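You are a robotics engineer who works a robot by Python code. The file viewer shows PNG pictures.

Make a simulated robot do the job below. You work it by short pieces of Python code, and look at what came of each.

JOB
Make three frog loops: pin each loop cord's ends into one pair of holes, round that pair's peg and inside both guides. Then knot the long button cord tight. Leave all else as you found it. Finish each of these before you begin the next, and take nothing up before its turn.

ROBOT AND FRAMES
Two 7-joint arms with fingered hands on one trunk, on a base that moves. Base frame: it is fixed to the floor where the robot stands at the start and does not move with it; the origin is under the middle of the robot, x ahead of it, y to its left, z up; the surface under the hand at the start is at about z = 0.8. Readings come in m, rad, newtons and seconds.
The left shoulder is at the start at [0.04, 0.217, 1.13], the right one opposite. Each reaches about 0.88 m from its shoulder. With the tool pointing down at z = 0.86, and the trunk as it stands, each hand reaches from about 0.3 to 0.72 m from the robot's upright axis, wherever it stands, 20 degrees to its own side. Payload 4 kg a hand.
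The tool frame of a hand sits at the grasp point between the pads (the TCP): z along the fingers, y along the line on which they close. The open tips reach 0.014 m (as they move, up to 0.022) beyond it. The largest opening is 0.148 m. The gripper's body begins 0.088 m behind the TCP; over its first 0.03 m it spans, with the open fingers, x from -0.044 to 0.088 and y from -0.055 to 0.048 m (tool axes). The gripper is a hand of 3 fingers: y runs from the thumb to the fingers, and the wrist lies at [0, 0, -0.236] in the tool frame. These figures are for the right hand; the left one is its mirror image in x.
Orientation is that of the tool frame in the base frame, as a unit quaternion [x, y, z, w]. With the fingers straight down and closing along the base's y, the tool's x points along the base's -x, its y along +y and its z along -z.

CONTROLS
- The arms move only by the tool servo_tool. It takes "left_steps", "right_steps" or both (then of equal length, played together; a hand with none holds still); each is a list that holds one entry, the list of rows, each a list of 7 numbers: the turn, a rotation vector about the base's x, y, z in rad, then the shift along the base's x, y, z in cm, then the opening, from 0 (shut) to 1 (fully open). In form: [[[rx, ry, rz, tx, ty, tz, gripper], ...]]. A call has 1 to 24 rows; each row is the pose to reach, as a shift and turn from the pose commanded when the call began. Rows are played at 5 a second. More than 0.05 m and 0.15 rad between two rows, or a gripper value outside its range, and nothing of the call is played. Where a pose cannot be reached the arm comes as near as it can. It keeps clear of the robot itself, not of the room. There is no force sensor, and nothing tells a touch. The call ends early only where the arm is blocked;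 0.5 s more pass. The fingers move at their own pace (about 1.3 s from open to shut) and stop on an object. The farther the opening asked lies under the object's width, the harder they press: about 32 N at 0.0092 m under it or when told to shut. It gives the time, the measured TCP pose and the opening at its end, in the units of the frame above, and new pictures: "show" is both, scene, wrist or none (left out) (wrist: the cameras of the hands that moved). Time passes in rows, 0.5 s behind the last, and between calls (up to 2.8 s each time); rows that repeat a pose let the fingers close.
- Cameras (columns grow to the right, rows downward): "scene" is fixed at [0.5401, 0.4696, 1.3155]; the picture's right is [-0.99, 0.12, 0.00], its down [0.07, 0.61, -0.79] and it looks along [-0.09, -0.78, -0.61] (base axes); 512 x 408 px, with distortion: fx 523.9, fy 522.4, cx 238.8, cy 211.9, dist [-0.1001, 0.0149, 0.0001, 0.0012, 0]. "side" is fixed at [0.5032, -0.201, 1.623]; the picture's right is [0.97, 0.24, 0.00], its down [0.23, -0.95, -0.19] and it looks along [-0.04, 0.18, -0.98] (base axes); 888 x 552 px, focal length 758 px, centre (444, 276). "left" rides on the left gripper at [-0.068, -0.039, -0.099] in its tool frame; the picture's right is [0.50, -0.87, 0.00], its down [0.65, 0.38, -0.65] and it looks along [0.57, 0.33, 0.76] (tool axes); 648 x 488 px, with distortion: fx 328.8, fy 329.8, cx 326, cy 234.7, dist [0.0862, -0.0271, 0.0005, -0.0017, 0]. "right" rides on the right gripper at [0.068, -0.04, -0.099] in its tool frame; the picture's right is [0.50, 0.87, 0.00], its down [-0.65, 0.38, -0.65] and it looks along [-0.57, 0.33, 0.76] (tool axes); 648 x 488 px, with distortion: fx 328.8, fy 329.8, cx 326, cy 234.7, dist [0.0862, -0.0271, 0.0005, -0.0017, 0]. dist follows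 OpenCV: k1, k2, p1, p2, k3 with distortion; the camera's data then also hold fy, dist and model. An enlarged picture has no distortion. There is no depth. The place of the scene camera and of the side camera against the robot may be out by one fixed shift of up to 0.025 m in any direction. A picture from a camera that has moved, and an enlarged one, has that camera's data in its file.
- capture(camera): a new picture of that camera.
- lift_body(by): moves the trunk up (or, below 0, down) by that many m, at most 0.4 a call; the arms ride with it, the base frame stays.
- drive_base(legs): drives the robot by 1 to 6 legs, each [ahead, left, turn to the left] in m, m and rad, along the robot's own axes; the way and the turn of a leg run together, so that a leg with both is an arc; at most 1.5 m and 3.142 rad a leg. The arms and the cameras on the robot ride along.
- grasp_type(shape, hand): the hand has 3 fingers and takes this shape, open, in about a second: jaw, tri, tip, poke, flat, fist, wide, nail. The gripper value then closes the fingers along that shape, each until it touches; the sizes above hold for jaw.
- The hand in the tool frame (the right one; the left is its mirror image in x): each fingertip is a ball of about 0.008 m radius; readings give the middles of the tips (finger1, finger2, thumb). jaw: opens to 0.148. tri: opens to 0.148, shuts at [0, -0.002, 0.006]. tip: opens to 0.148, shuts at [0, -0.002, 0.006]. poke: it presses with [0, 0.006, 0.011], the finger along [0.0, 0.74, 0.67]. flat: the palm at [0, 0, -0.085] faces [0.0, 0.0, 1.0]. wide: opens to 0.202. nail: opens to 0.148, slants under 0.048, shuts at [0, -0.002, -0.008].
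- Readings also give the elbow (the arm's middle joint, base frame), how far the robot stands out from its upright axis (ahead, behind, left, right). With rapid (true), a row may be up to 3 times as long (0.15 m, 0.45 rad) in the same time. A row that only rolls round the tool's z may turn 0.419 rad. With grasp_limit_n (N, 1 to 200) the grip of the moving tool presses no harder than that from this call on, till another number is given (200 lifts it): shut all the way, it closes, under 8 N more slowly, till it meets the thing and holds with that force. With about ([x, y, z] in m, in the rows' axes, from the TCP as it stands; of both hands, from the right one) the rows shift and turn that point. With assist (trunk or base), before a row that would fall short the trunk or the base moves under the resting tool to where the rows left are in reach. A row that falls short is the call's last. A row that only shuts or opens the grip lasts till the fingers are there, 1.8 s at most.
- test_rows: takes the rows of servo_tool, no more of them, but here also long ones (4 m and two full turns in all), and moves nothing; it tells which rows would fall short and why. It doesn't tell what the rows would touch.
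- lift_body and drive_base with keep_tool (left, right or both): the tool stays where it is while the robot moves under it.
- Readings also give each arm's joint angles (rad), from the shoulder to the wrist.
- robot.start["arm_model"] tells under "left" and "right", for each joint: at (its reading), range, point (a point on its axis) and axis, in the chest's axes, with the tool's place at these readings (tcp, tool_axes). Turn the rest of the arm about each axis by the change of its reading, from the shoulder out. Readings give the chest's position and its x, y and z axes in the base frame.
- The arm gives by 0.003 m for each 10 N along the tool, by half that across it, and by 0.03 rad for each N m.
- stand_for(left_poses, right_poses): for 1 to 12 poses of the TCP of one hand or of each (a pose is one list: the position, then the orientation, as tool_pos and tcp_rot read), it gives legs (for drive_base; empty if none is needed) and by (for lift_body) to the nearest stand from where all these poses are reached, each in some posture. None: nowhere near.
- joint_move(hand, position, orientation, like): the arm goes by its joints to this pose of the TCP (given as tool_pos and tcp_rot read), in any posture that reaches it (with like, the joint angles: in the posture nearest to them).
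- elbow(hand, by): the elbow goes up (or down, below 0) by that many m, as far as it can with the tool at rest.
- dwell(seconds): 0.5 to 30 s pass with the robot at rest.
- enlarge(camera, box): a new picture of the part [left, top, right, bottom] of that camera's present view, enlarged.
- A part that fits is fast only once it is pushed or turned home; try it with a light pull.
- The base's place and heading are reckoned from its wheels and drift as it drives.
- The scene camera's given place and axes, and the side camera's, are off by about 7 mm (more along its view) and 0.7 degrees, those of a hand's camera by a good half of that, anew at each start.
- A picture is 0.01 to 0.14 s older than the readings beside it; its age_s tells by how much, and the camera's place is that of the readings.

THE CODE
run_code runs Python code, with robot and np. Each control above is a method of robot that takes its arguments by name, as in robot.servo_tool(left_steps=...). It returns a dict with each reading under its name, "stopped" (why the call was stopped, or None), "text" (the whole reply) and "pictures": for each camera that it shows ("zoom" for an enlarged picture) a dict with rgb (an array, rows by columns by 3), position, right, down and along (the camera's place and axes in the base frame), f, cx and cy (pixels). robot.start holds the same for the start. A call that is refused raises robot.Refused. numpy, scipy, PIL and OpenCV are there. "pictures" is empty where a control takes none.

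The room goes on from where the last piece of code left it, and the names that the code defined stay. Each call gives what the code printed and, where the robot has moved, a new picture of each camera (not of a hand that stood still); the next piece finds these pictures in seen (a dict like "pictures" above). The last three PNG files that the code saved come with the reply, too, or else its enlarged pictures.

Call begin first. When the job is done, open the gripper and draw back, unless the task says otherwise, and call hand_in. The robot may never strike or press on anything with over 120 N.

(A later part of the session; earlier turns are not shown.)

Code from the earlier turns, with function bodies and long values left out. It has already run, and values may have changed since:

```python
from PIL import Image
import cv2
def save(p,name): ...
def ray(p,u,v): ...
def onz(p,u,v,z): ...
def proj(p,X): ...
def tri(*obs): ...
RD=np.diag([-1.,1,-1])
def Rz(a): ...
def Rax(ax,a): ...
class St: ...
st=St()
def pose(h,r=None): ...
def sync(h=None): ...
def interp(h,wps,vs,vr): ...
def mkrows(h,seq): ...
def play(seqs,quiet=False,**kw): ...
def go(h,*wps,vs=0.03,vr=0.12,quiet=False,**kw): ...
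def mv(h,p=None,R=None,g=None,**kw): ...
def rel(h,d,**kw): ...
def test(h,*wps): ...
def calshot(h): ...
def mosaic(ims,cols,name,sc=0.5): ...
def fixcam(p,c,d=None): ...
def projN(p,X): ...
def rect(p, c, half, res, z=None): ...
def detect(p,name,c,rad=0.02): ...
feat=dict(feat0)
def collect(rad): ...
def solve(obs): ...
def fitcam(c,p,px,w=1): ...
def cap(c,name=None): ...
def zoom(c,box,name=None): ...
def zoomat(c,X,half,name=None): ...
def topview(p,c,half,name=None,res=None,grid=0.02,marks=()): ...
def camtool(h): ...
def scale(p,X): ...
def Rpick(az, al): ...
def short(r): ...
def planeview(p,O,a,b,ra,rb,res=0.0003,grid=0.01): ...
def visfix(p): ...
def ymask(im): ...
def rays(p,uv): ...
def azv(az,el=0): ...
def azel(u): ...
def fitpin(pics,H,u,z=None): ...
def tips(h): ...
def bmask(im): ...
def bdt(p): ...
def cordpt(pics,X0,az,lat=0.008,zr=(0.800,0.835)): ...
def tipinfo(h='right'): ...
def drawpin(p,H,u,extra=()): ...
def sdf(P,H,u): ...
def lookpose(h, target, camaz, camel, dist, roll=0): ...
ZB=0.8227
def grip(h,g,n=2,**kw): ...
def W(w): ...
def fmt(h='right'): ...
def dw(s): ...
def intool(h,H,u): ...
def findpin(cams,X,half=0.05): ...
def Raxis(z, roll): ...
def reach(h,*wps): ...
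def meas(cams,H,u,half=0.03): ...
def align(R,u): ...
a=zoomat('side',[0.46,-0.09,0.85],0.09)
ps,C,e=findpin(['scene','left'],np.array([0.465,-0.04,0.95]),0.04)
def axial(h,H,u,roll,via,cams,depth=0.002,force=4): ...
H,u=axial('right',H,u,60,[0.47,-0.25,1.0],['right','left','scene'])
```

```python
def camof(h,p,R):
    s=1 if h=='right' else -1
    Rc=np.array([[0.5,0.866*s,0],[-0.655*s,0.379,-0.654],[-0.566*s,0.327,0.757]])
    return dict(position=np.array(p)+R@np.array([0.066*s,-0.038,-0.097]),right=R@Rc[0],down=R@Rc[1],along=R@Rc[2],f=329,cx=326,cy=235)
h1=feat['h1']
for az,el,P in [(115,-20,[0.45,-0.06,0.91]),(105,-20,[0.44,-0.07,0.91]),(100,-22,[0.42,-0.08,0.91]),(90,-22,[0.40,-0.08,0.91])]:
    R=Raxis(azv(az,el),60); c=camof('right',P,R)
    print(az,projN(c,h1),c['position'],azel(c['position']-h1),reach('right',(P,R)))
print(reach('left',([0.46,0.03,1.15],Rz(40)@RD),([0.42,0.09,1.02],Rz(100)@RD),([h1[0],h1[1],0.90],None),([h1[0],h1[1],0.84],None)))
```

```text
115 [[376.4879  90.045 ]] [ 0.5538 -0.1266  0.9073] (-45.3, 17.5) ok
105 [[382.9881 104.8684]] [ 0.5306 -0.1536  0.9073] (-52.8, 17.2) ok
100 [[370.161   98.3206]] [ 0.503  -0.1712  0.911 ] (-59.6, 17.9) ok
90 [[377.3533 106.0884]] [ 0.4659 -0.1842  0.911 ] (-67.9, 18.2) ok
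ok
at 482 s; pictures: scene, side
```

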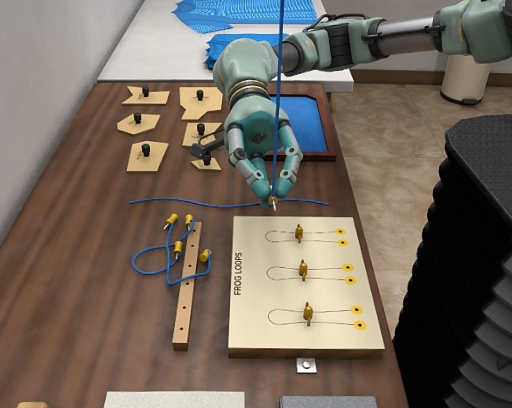

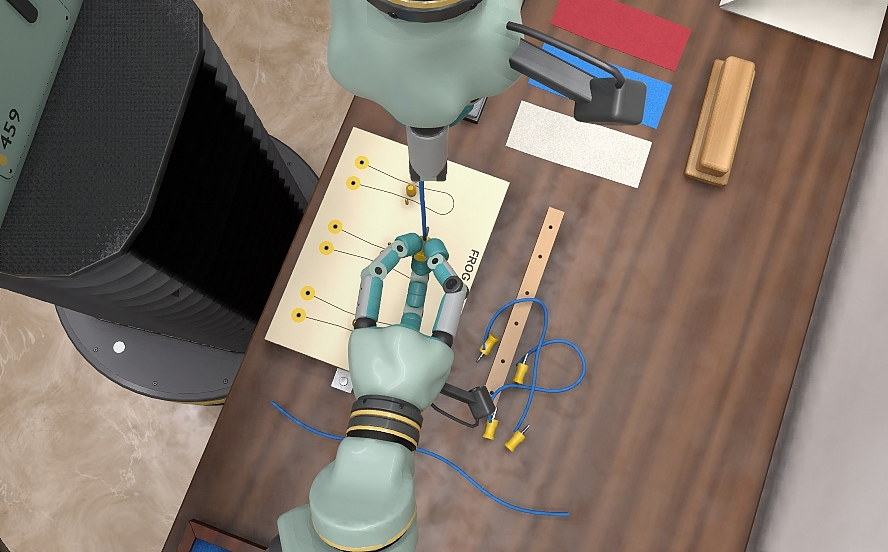

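```python
go('left',([0.46,0.03,1.15],Rz(40)@RD),([0.42,0.09,1.02],Rz(100)@RD),([h1[0],h1[1],0.92],None),vs=0.02)
mv('right',[0.43,-0.11,0.915],Raxis(azv(100,-22),60),vs=0.015)
mv('left',[h1[0],h1[1],0.864],vs=0.01)
X=h1+[0,0,0.012]
V=[zoomat('left',X,0.022),zoomat('right',X,0.03),zoomat('scene',X,0.04)]
print(fmt('left'),fmt())
def mark(p,pts):
    im=np.asarray(p['rgb']).astype(np.uint8).copy()
    for X in pts: cv2.drawMarker(im,tuple(np.round(projN(p,X)[0]).astype(int).tolist()),(255,0,0),cv2.MARKER_CROSS,8,1)
    return im
for p,n in zip(V,'abc'): Image.fromarray(mark(p,[h1,h1+[0,0,0.008],h1+[0,0,0.022]])).save(n+'.png')
```

```text
left pos [0.3648 0.0635 0.9179] err [-0.3229 -0.7752 -2.1   ] rerr [ 0.    0.   -0.02] w 0.0041
right pos [ 0.4289 -0.1092  0.9142] err [-1.1  0.8 -0.8] rerr [ 0.29 -0.01 -0.38] w 0.0042
left pos [0.3646 0.0654 0.8644] err [-0.5229  1.1248  0.4   ] rerr [ 0.07  0.09 -0.02] w 0.0038
r [ 8.9  9.3 10. ] z [6.4 6.6 6.3] w 3.8 r [10.3  9.8  9.3] z [4.8 5.8 6.2] w 4.2
at 490 s; pictures: scene, right, left, side, a.png, b.png, c.png
```

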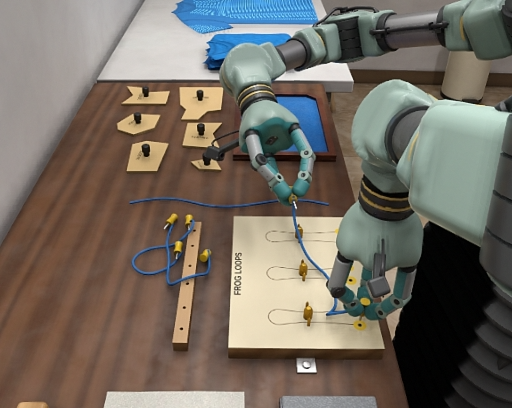

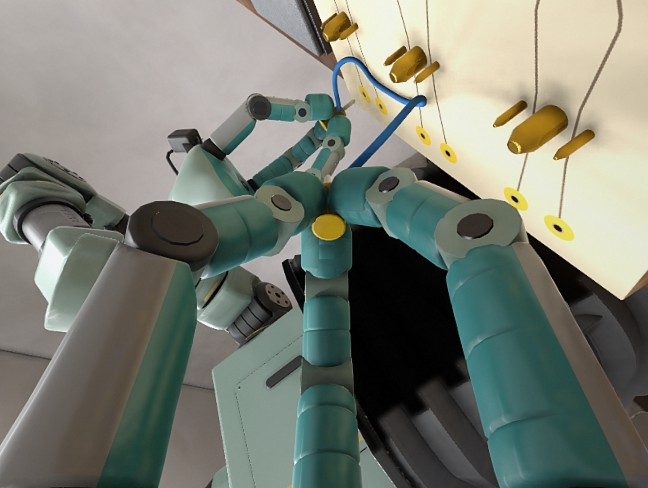

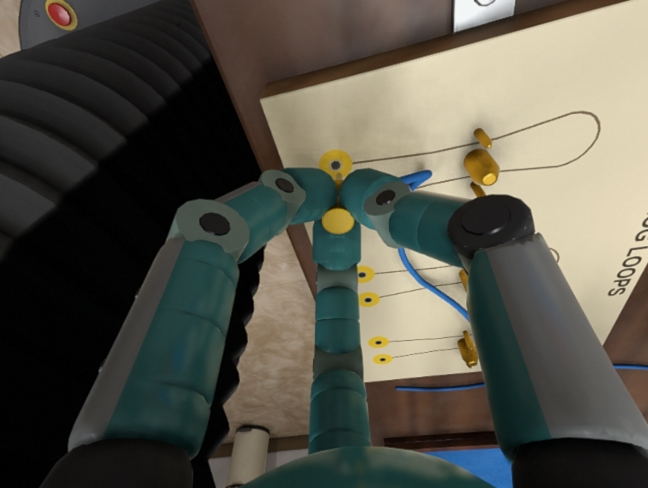

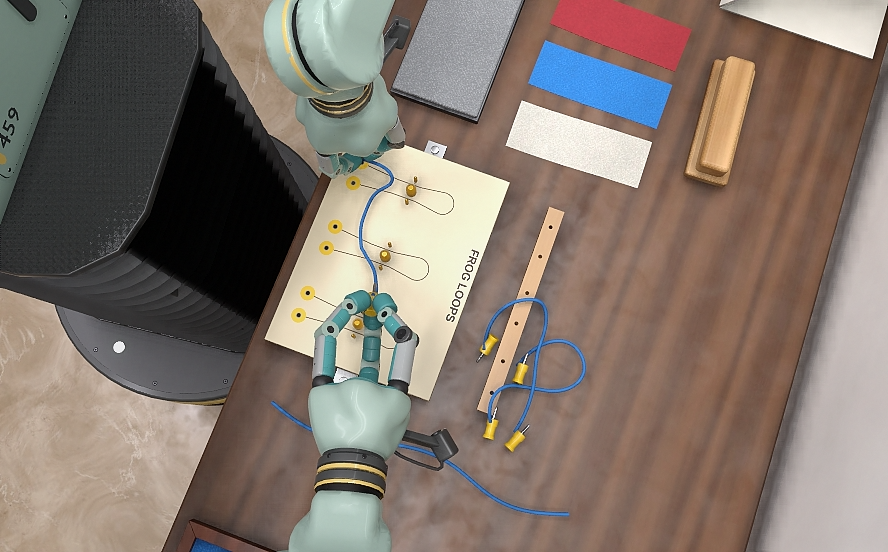

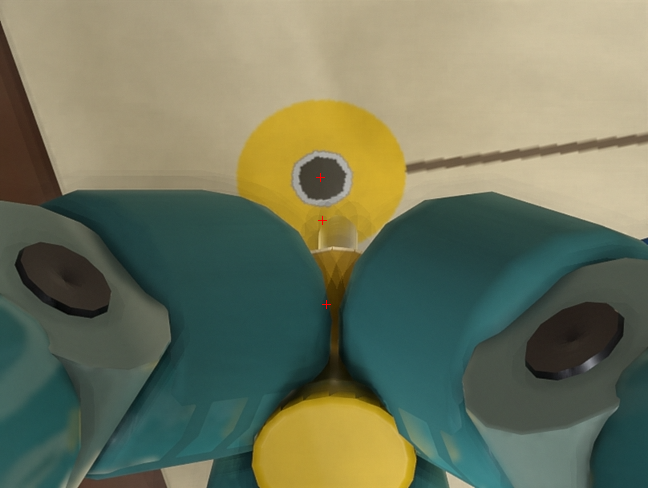

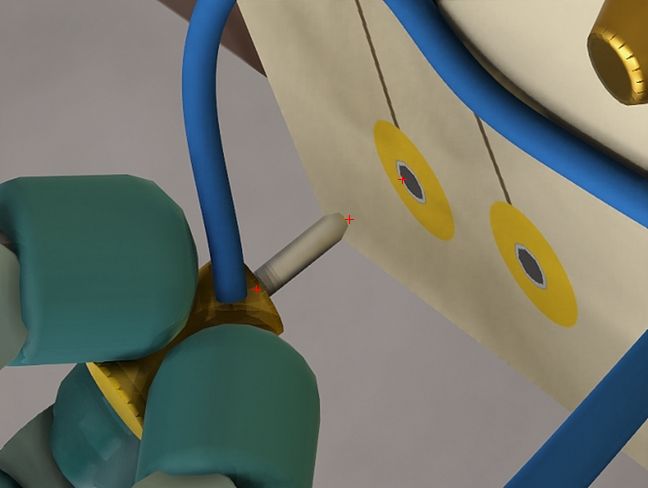

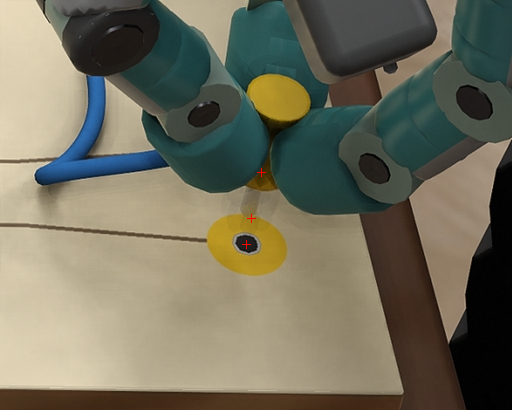

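```python
def anchor(p,X,uv):
    q=dict(p); q.pop('_dt',None); d=projN(p,X)[0]-np.array(uv); s=scale(p,X)
    q['position']=p['position']+s*(d[0]*p['right']+d[1]*p['down']); return q
Va=[anchor(V[0],h1,(321.5,179)),anchor(V[1],h1,(411,181)),anchor(V[2],h1,(246,243))]
tip,e=tri((Va[0],338,212),(Va[1],344,217)); print('tip',(tip-h1)*1000,e, projN(Va[2],tip))
head,e=tri((Va[0],334,452),(Va[2],279,98),(Va[1],110,400)); print('head',(head-h1)*1000,e,np.linalg.norm(head-tip),azel(tip-head))
print(projN(Va[1],tip+(head-tip)*14/34))
```

```text
tip [1.43   0.8807 8.9969] [0.0003542082795585085, 0.0003542082795586723] [[246.6093 217.7255]]
head [ 0.2638  1.4467 44.6336] [0.0004037743999374128, 0.00016984271290207723, 0.00025057523004335145] 0.035660331825402306 (-25.9, -87.9)
[[246.6788 289.9954]]
at 490 s; pictures: none, as the robot has not moved
```

```python
rel('left',[-0.0013,-0.0009,-0.007],vs=0.003)
X=h1+[0,0,0.006]
V=[zoomat('left',X,0.022),zoomat('right',X,0.03)]
def boost(p,pts=(),sc=1):
    im=np.asarray(p['rgb']).astype(np.uint8); lab=cv2.cvtColor(im,cv2.COLOR_RGB2LAB)
    lab[...,0]=cv2.createCLAHE(4.0,(6,6)).apply(lab[...,0]); q=dict(p); q['rgb']=cv2.cvtColor(lab,cv2.COLOR_LAB2RGB)
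    return mark(q,pts)
def holeanchor(p,name):
    d=detect(p,name,feat[name],0.014)
    return anchor(p,feat[name],d[0]) if d else p
mosaic([boost(p,[h1,h1+[0,0,0.002],h1+[0,0,0.015]]) for p in V],2,'a.png',1.3)
```

```text
left pos [0.3635 0.0624 0.8572] err [-0.3229 -0.9752  0.2   ] rerr [ 0.07  0.09 -0.18] w 0.0038
at 491 s; pictures: scene, left, side, a.png
```

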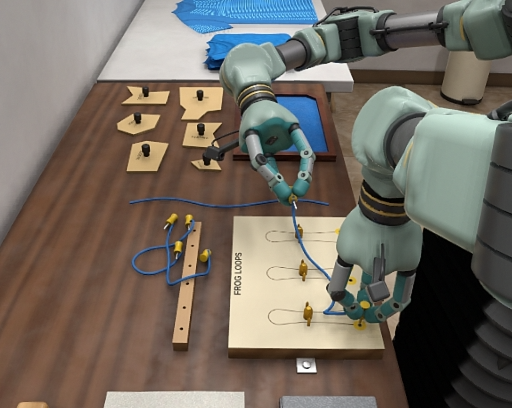

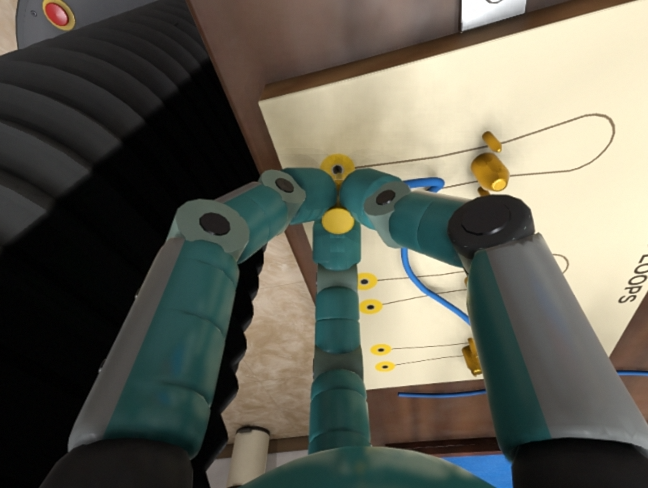

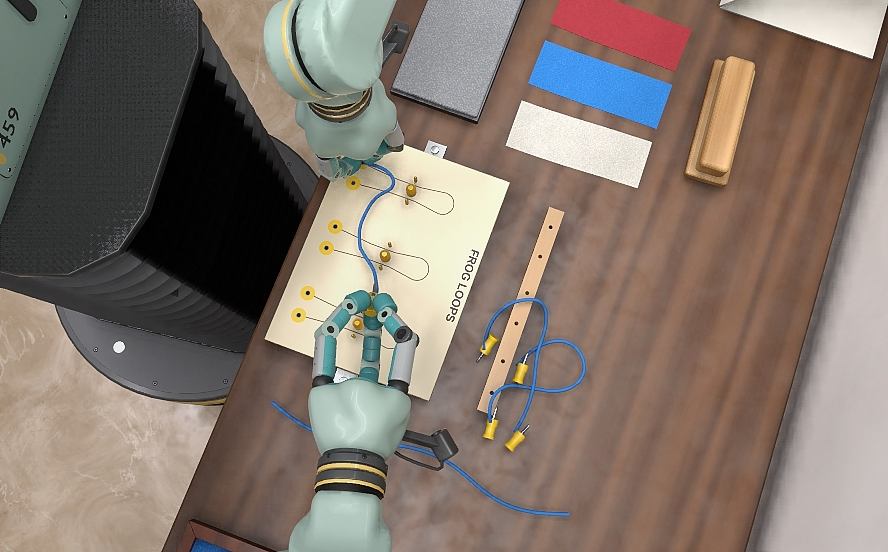

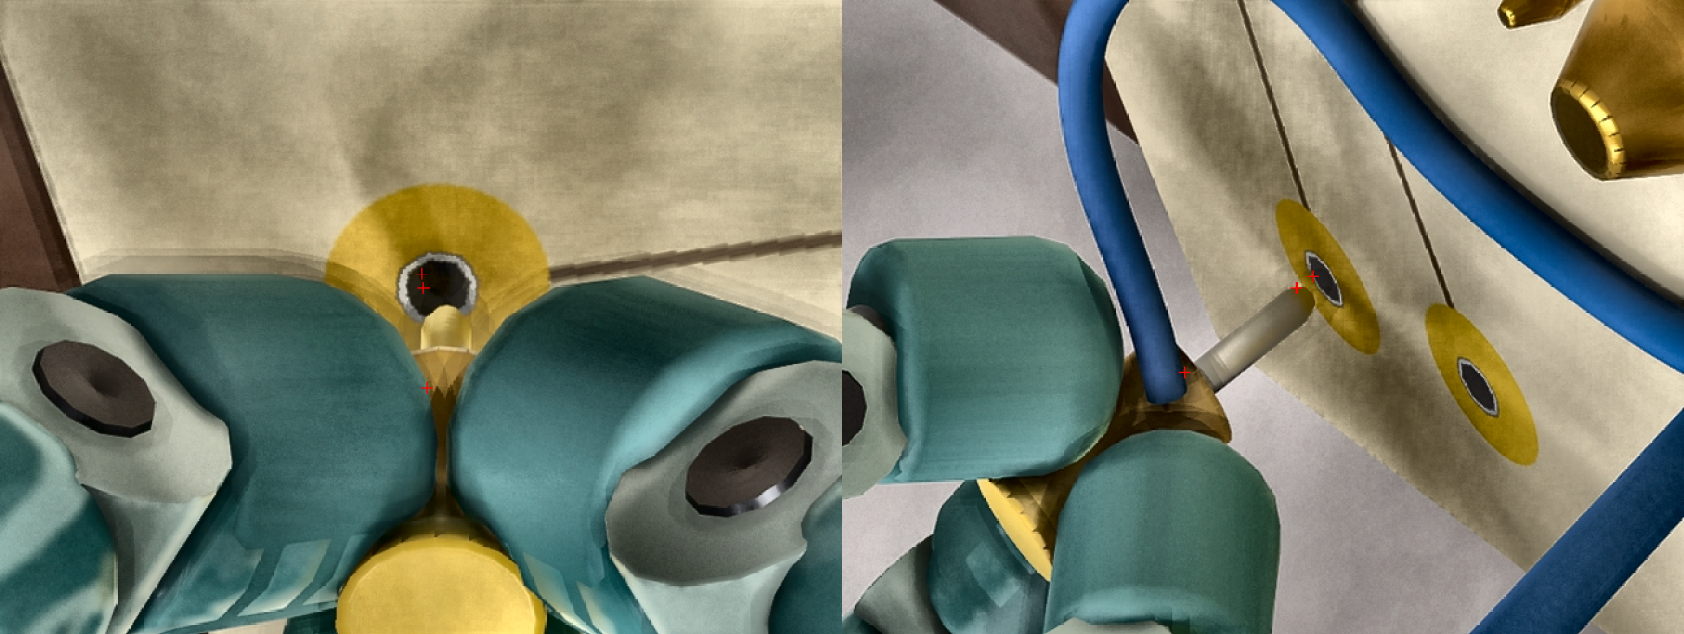

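```python
Va=[anchor(V[0],h1,(437/1.3,289/1.3)),anchor(V[1],h1,((1324-842)/1.3,279/1.3))]
tip,e=tri((Va[0],445.5/1.3,314/1.3),(Va[1],(1311-842)/1.3,294/1.3)); d=tip-h1; print(d*1000,e)
rel('left',[-d[0],-d[1],0],vs=0.003)
ims=[]
for dz in (0.005,0.005,0.004):
    rel('left',[0,0,-dz],vs=0.002); print(fmt('left'))
    ims.append(zoomat('right',h1+[0,0,0.008],0.03)['rgb'])
mosaic(ims,3,'a.png',0.9)
```

```text
[ 0.191  -1.0098  2.0522] [5.6190349647966026e-05, 5.619034964797449e-05]
left pos [0.3634 0.0649 0.8572] err [-0.2319  0.515   0.2   ] rerr [ 0.07  0.09 -0.02] w 0.0038
left pos [0.3629 0.0638 0.8516] err [-0.7319 -0.585  -0.4   ] rerr [ 0.07  0.09 -0.18] w 0.0048
r [ 8.9 10.8  9.6] z [6.4 5.3 5.8] w 4.8
left pos [0.3629 0.065  0.8479] err [-0.7319  0.615   0.9   ] rerr [ 0.07  0.09 -0.02] w 0.0052
r [8.9 9.1 9.6] z [6.4 5.4 5.8] w 5.2
left pos [0.3633 0.0623 0.843 ] err [-0.3319 -2.085   0.    ] rerr [-0.07 -0.09 -0.18] w 0.0049
r [8.9 9.1 9.6] z [6.4 5.4 5.8] w 4.9
at 495 s; pictures: scene, left, side, a.png
```

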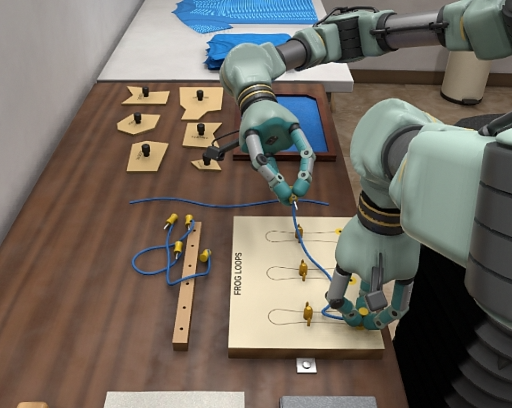

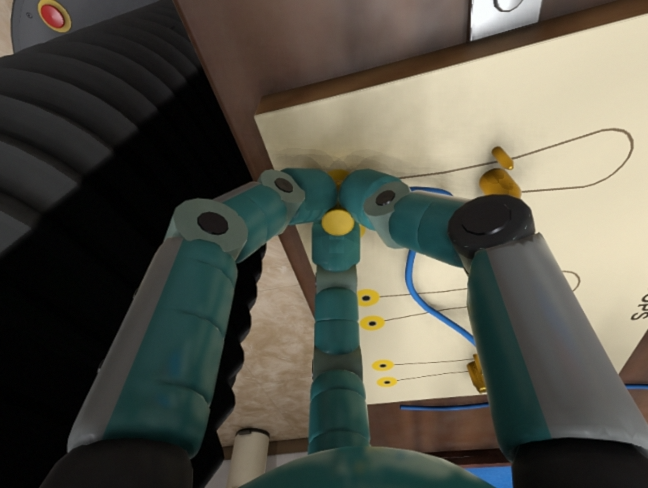

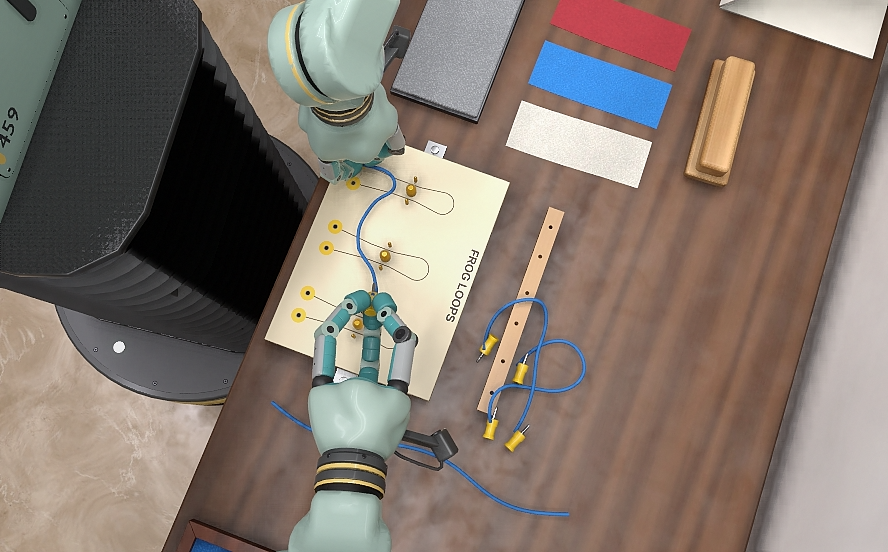

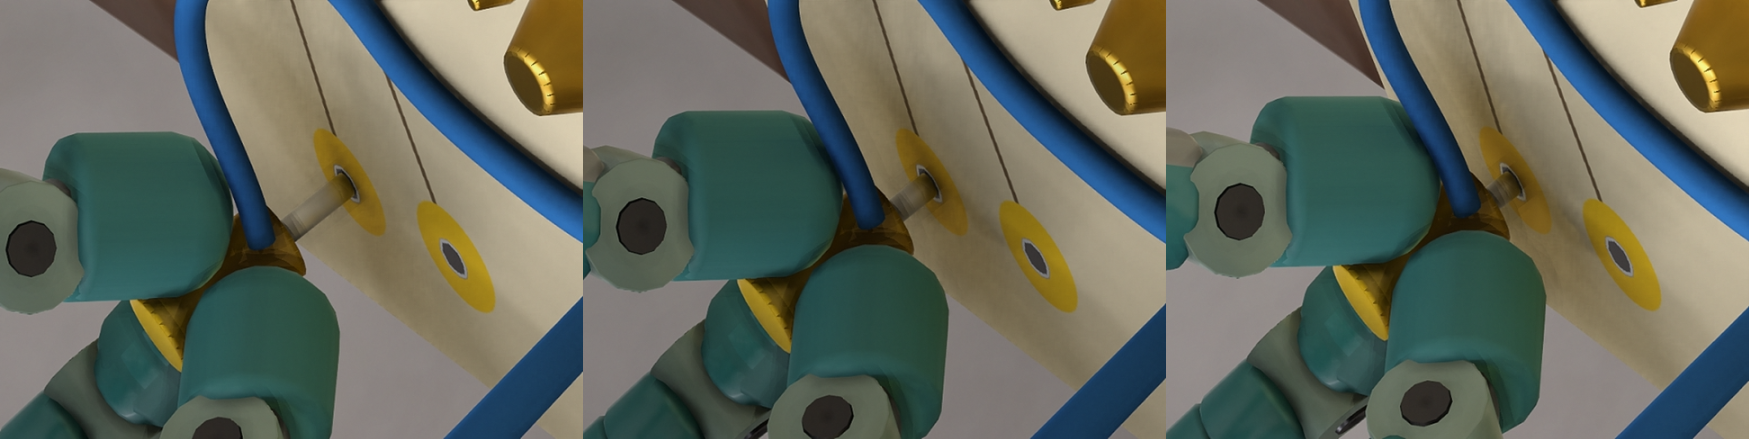

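```python
ims=[]
for dz in (0.003,0.002):
    rel('left',[0,0,-dz],vs=0.001); print(fmt('left'))
    ims.append(zoomat('right',h1+[0,0,0.008],0.03)['rgb'])
grip('left',W(0.028),n=4)
rel('left',[0,0,0.035],vs=0.008)
p=zoomat('right',h1+[0,0,0.008],0.03); p=anchor(p,feat['h2'],detect(p,'h2',feat['h2'],0.014)[0]) if detect(p,'h2',feat['h2'],0.014) else p
ims.append(drawpin(p,h1+[0,0,0.020],np.array([0,0,-1.])))
mosaic(ims,3,'a.png',0.9)
```

```text
left pos [0.3642 0.0629 0.8428] err [ 0.5681 -1.485   2.8   ] rerr [-0.07 -0.09 -0.02] w 0.0053
r [10.2  9.1  9.6] z [4.3 5.4 5.8] w 5.3
left pos [0.3648 0.0639 0.8387] err [ 1.1681 -0.485   0.7   ] rerr [-0.07 -0.09 -0.02] w 0.0052
r [7.8 9.6 9.6] z [4.2 4.9 5.8] w 5.2
left pos [0.3634 0.0642 0.8731] err [-0.2319 -0.185   0.1   ] rerr [ 0.07  0.09 -0.18] w 0.0294
at 501 s; pictures: scene, left, side, a.png
```

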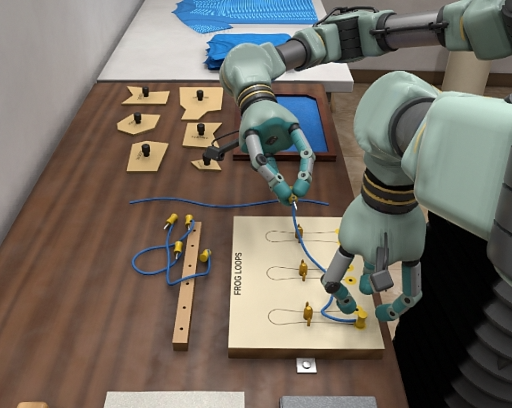

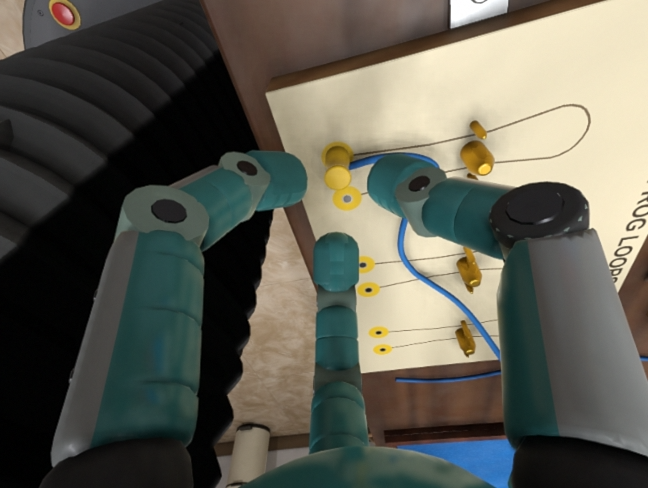

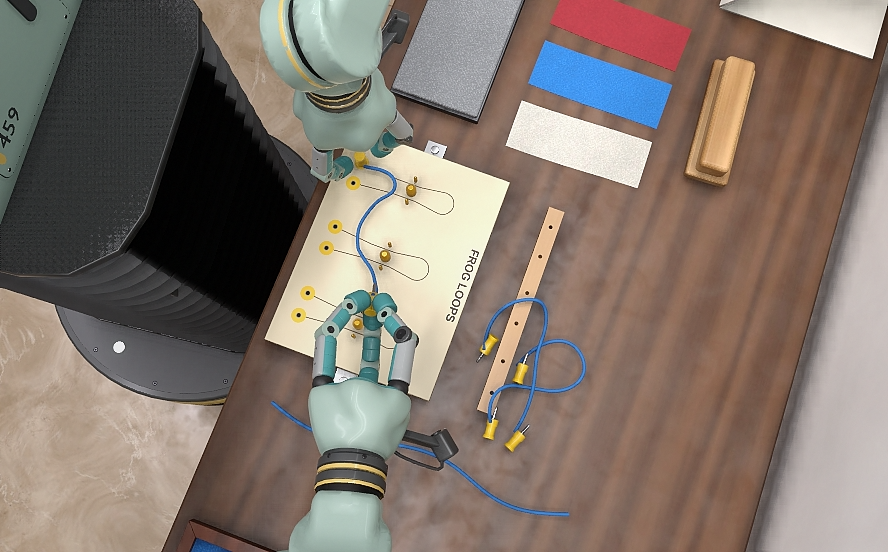

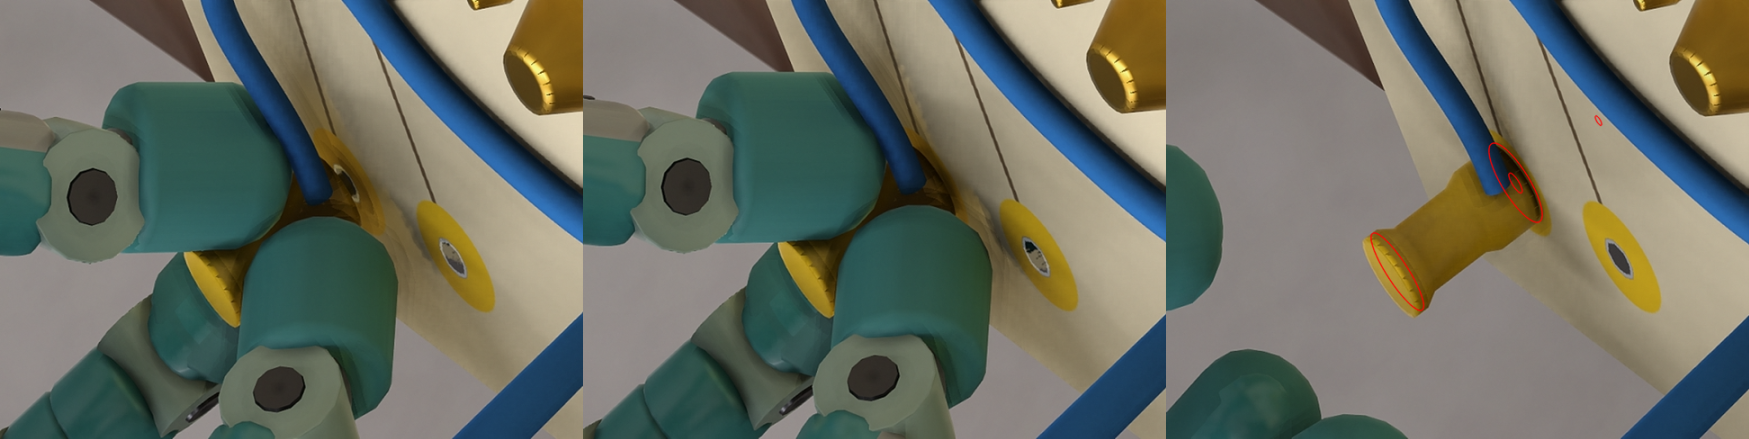

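```python
def press(h,name,deep=0.006):
    X=feat[name]
    mv(h,[X[0],X[1],0.875],quiet=True,vs=0.01)
    grip(h,0,n=4,grasp_limit_n=3)
    mv(h,[X[0],X[1],0.860],vs=0.005,quiet=True)
    mv(h,[X[0],X[1],ZB+0.0343-deep],vs=0.002); print(fmt(h))
    grip(h,0,n=3)
    mv(h,[X[0],X[1],0.885],vs=0.008,quiet=True)
def seat(cam,name,other):
    X=feat[name]; p=zoomat(cam,X+[0,0,0.008],0.026); d=detect(p,other,feat[other],0.014)
    if d: p=anchor(p,feat[other],d[0])
    return drawpin(p,X+[0,0,0.020],np.array([0,0,-1.]))
press('left','h1')
mosaic([seat('right','h1','h2'),seat('scene','h1','h2')],2,'a.png',1.2)
```

```text
left pos [0.3642 0.0638 0.8571] err [-0.9229 -0.4752  6.1   ] rerr [-0.06 -0.25  0.14] w 0.0
r [6.5 8.3 7.2] z [7.3 4.8 6.3] w 0.0
at 508 s; pictures: scene, left, side, a.png
```

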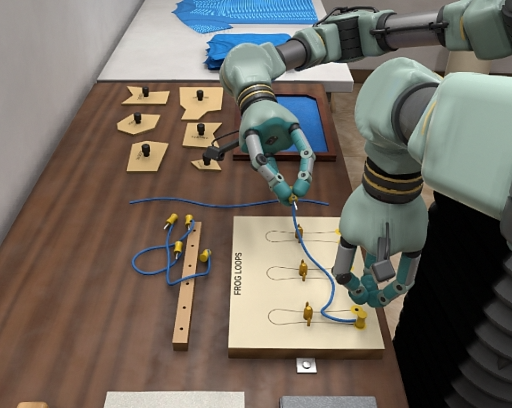

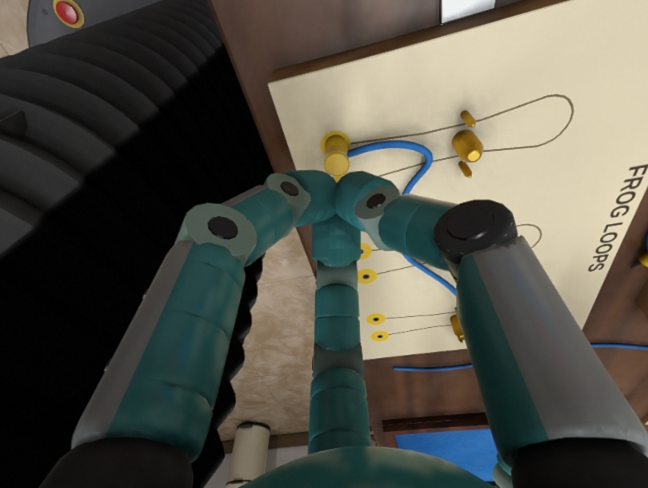

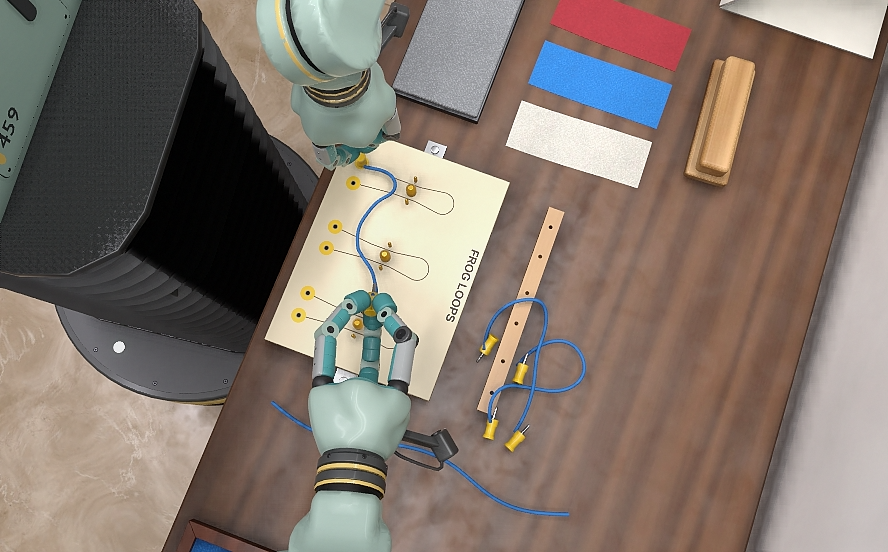

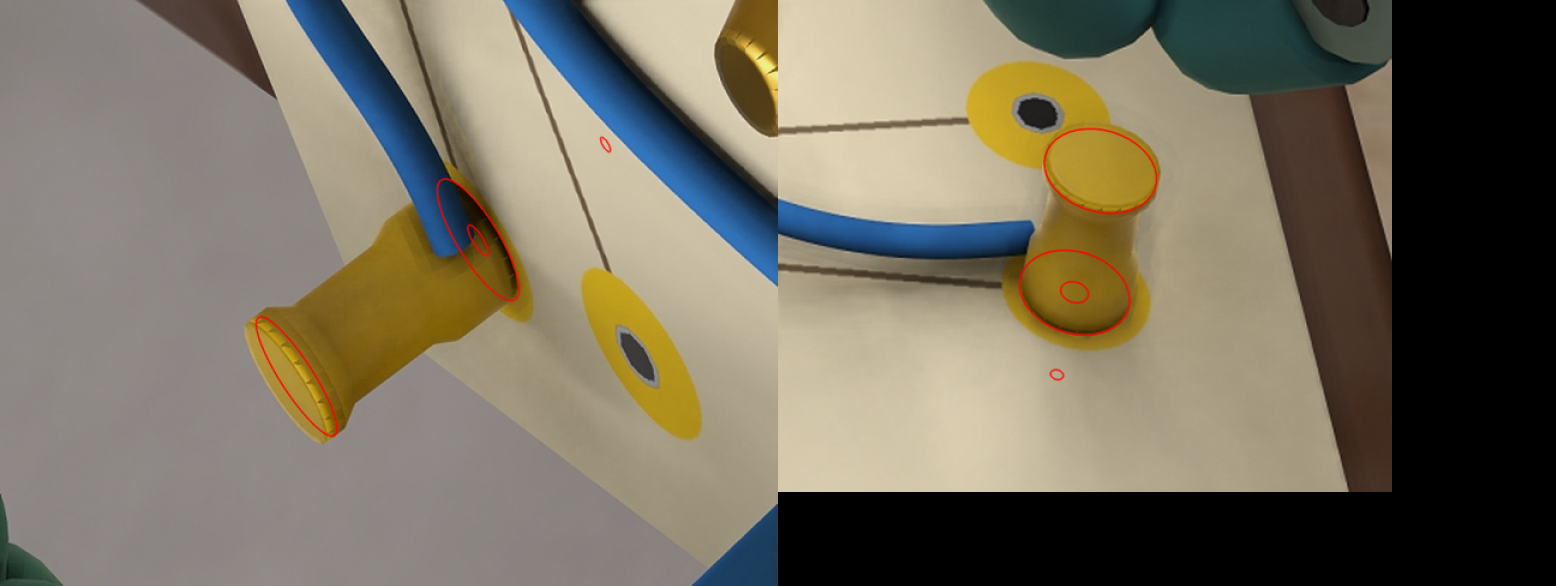

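```python
ey=(feat['h1']-feat['h6']); ey[2]=0; ey/=np.linalg.norm(ey); ex=np.array([ey[1],-ey[0],0]); ez=np.array([0,0,1.])
MID={1:(feat['h1']+feat['h2'])/2,2:(feat['h3']+feat['h4'])/2,3:(feat['h5']+feat['h6'])/2}
def B(k,a,b,z=0): return MID[k]+a*ex+b*ey+z*ez
h2=feat['h2']
go('left',([0.37,0.08,0.95],None,W(0.03)),([0.44,0.20,0.98],Rz(30)@RD),quiet=True)
for az,el,P in [(-125,-22,[0.46,0.20,0.92]),(-115,-22,[0.44,0.21,0.92]),(-105,-22,[0.42,0.22,0.92])]:
    R=Raxis(azv(az,el),-60); c=camof('left',P,R)
    print(az,projN(c,h2),c['position'],azel(c['position']-h2),reach('left',(P,R)))
mv('left',[0.46,0.20,0.92],Raxis(azv(-120,-22),-60))
Rr=Rz(-7)@RD
print(reach('right',([0.50,-0.06,0.93],Rz(110)@RD),([0.55,0.0,0.91],Rz(50)@RD),(B(1,0.15,-0.03,0.07),Rr),(B(1,0.05,-0.03,0.065),None),(h2+[0,0,0.042],None)))
go('right',([0.50,-0.06,0.93],Rz(110)@RD),([0.56,0.0,0.91],Rz(50)@RD),(B(1,0.16,-0.03,0.07),Rr),(B(1,0.05,-0.03,0.065),None),(h2+[0,0,0.055],None),vs=0.015)
mv('right',h2+[0,0,0.039],vs=0.005)
X=h2+[0,0,0.008]
V=[zoomat('right',X,0.022),zoomat('left',X,0.03)]
mosaic([boost(p,[h2,h2+[0,0,0.006],h2+[0,0,0.02]]) for p in V],2,'a.png',1.0)
```

```text
-125 [[312.9489  40.6102]] [0.5738 0.2476 0.921 ] (44.6, 18.3) ok
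-115 [[306.8755  53.0967]] [0.5438 0.2766 0.921 ] (52.6, 18.2) ok
-105 [[301.8317  65.2597]] [0.5106 0.3036 0.921 ] (60.7, 17.9) ok
left pos [0.4593 0.1993 0.9193] err [-0.7 -0.7 -0.7] rerr [ 0.05 -0.09  0.22] w 0.0298
ok
right pos [0.3634 0.0379 0.8775] err [ 1.4504 -0.6435 -0.249 ] rerr [-0.34  0.14  0.12] w 0.0029
right pos [0.3616 0.0395 0.8617] err [-0.3496  0.9565 -0.049 ] rerr [-0.34  0.14  0.23] w 0.0029
at 526 s; pictures: scene, right, left, side, a.png
```

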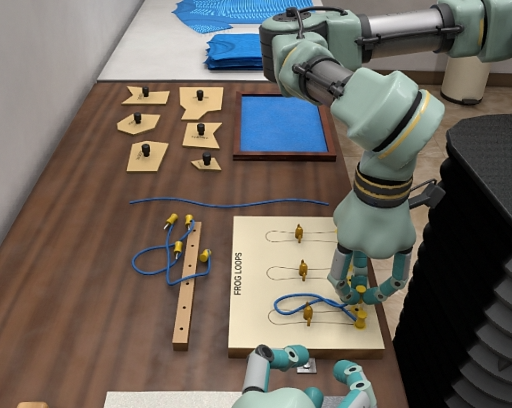

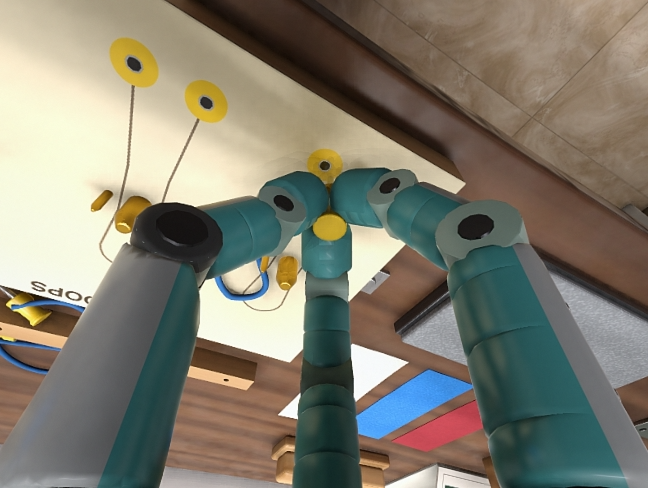

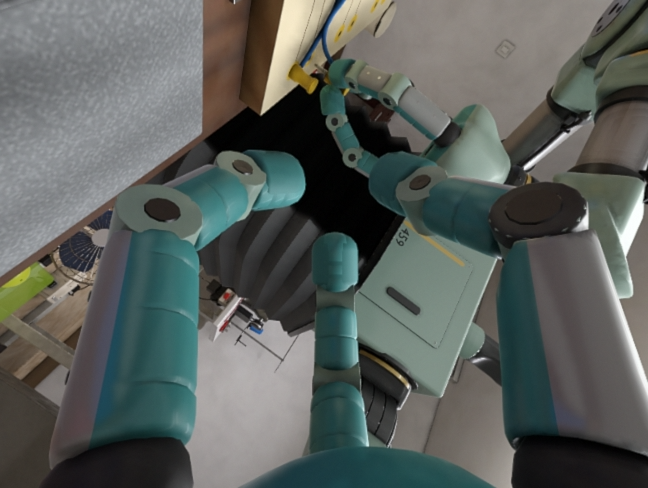

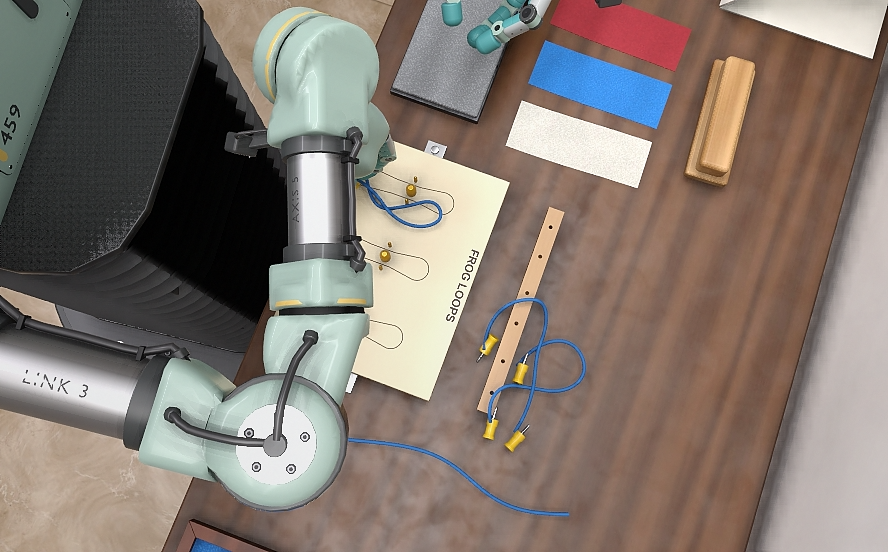

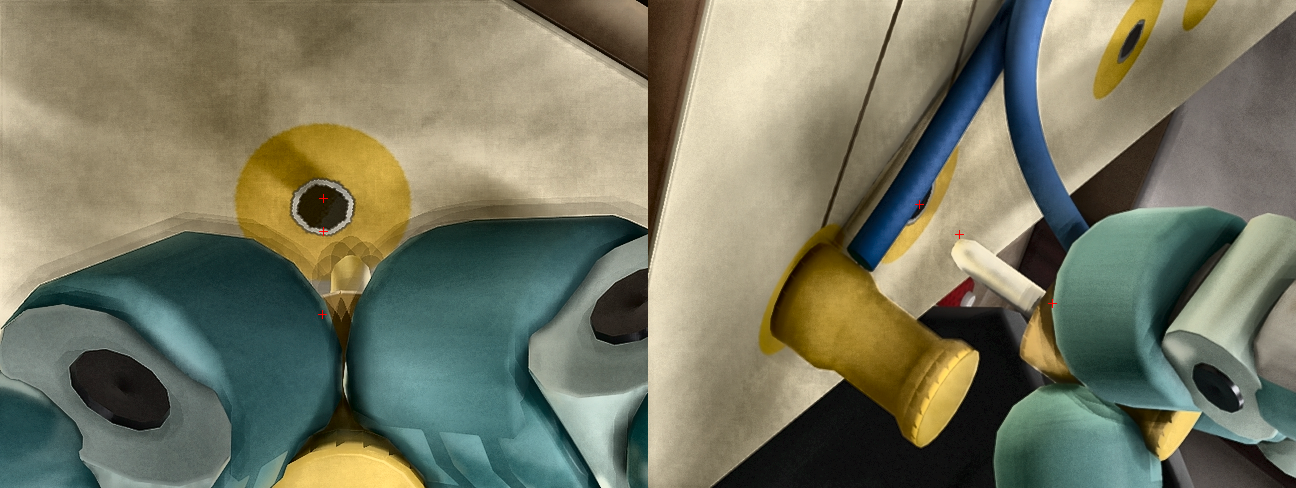

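```python
Va=[anchor(V[0],h2,(322.5,207)),anchor(V[1],feat['h3'],(485,40))]
tip,e=tri((Va[0],349,263),(Va[1],307,243)); d=tip-h2; print(d*1000,e)
rel('right',[-d[0],-d[1],-(d[2]-0.002)],vs=0.003)
X=h2+[0,0,0.006]
V=[zoomat('right',X,0.022),zoomat('left',X,0.03),zoomat('scene',X,0.04)]
mosaic([boost(p,[h2,h2+[0,0,0.002]]) for p in V],3,'a.png',1.0)
```

```text
[0.8452 3.0955 6.6702] [8.099134821692471e-05, 8.099134821684963e-05]
right pos [0.3616 0.0344 0.857 ] err [ 0.4956 -1.0479 -0.0788] rerr [-0.34  0.14  0.23] w 0.0029
at 527 s; pictures: scene, right, side, a.png
```

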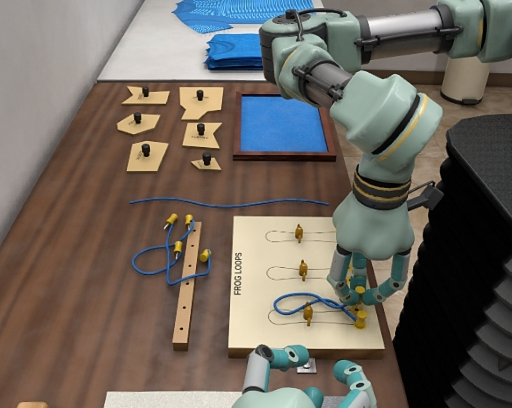

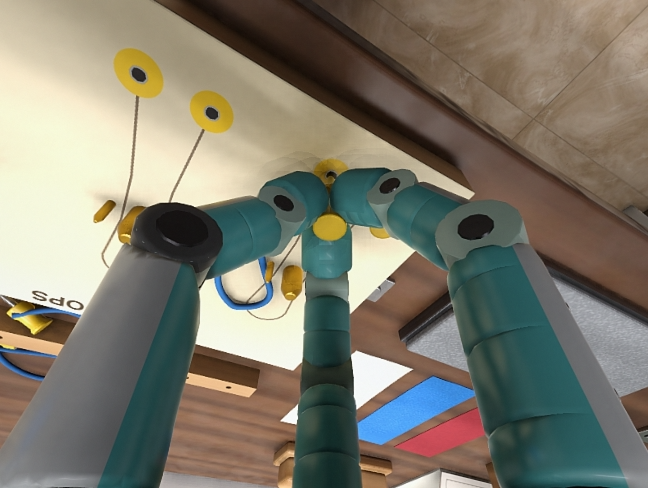

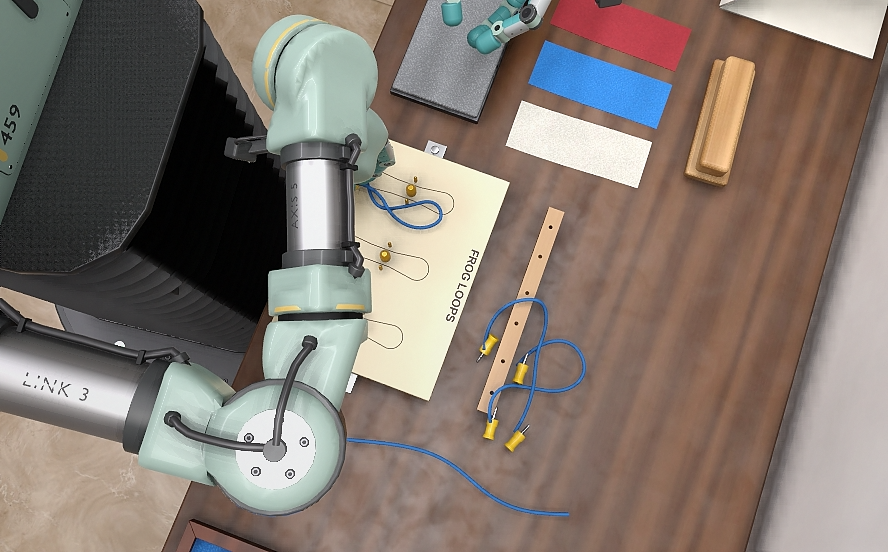

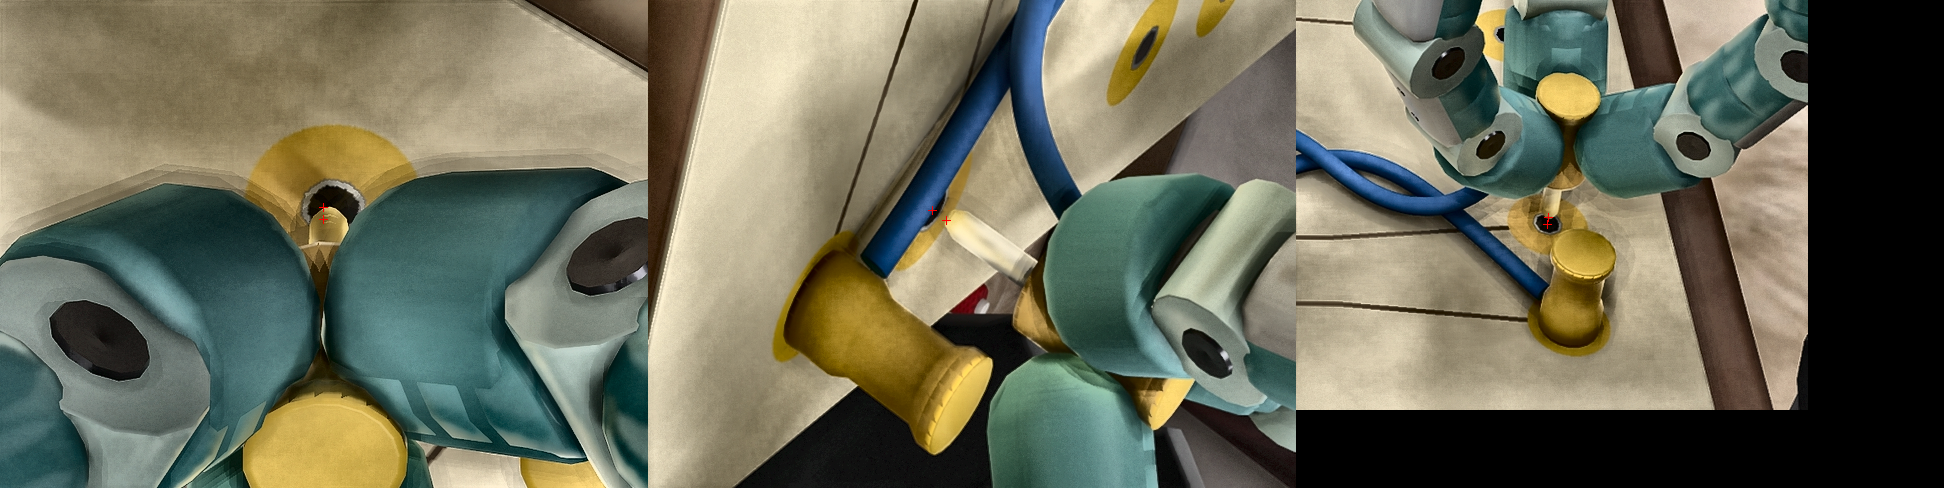

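```python
rel('right',[0.0003,0.0002,0],vs=0.003,quiet=True)
rel('right',[0,0,-0.008],vs=0.002); print(fmt())
ims=[zoomat('left',h2+[0,0,0.008],0.03)['rgb']]
mv('right',[*st.cmd['right'][0][:2],0.839],vs=0.002); print(fmt())
ims.append(zoomat('left',h2+[0,0,0.008],0.03)['rgb'])
grip('right',W(0.022),n=4)
rel('right',[0,0,0.035],vs=0.008)
ims.append(seat('left','h2','h3'))
ims.append(zoomat('scene',B(1,0.055,-0.01,0.005),0.055)['rgb'])
mosaic(ims,2,'a.png',1.0)
```

```text
right pos [0.3614 0.0355 0.8499] err [-0.0044 -0.1479  0.8212] rerr [-0.34  0.02  0.23] w 0.0028
r [10.6 11.4  8.6] z [6.  5.8 6.8] w 2.8
right pos [0.3605 0.0363 0.8417] err [-0.9044  0.6521  2.7   ] rerr [-0.34  0.14  0.23] w 0.0036
r [ 9.8 11.4  6.7] z [5.3 5.8 5.9] w 3.6
right pos [0.3614 0.0361 0.8747] err [-0.0044  0.4521  0.7   ] rerr [-0.45  0.14  0.35] w 0.0231
at 533 s; pictures: scene, right, side, a.png
```

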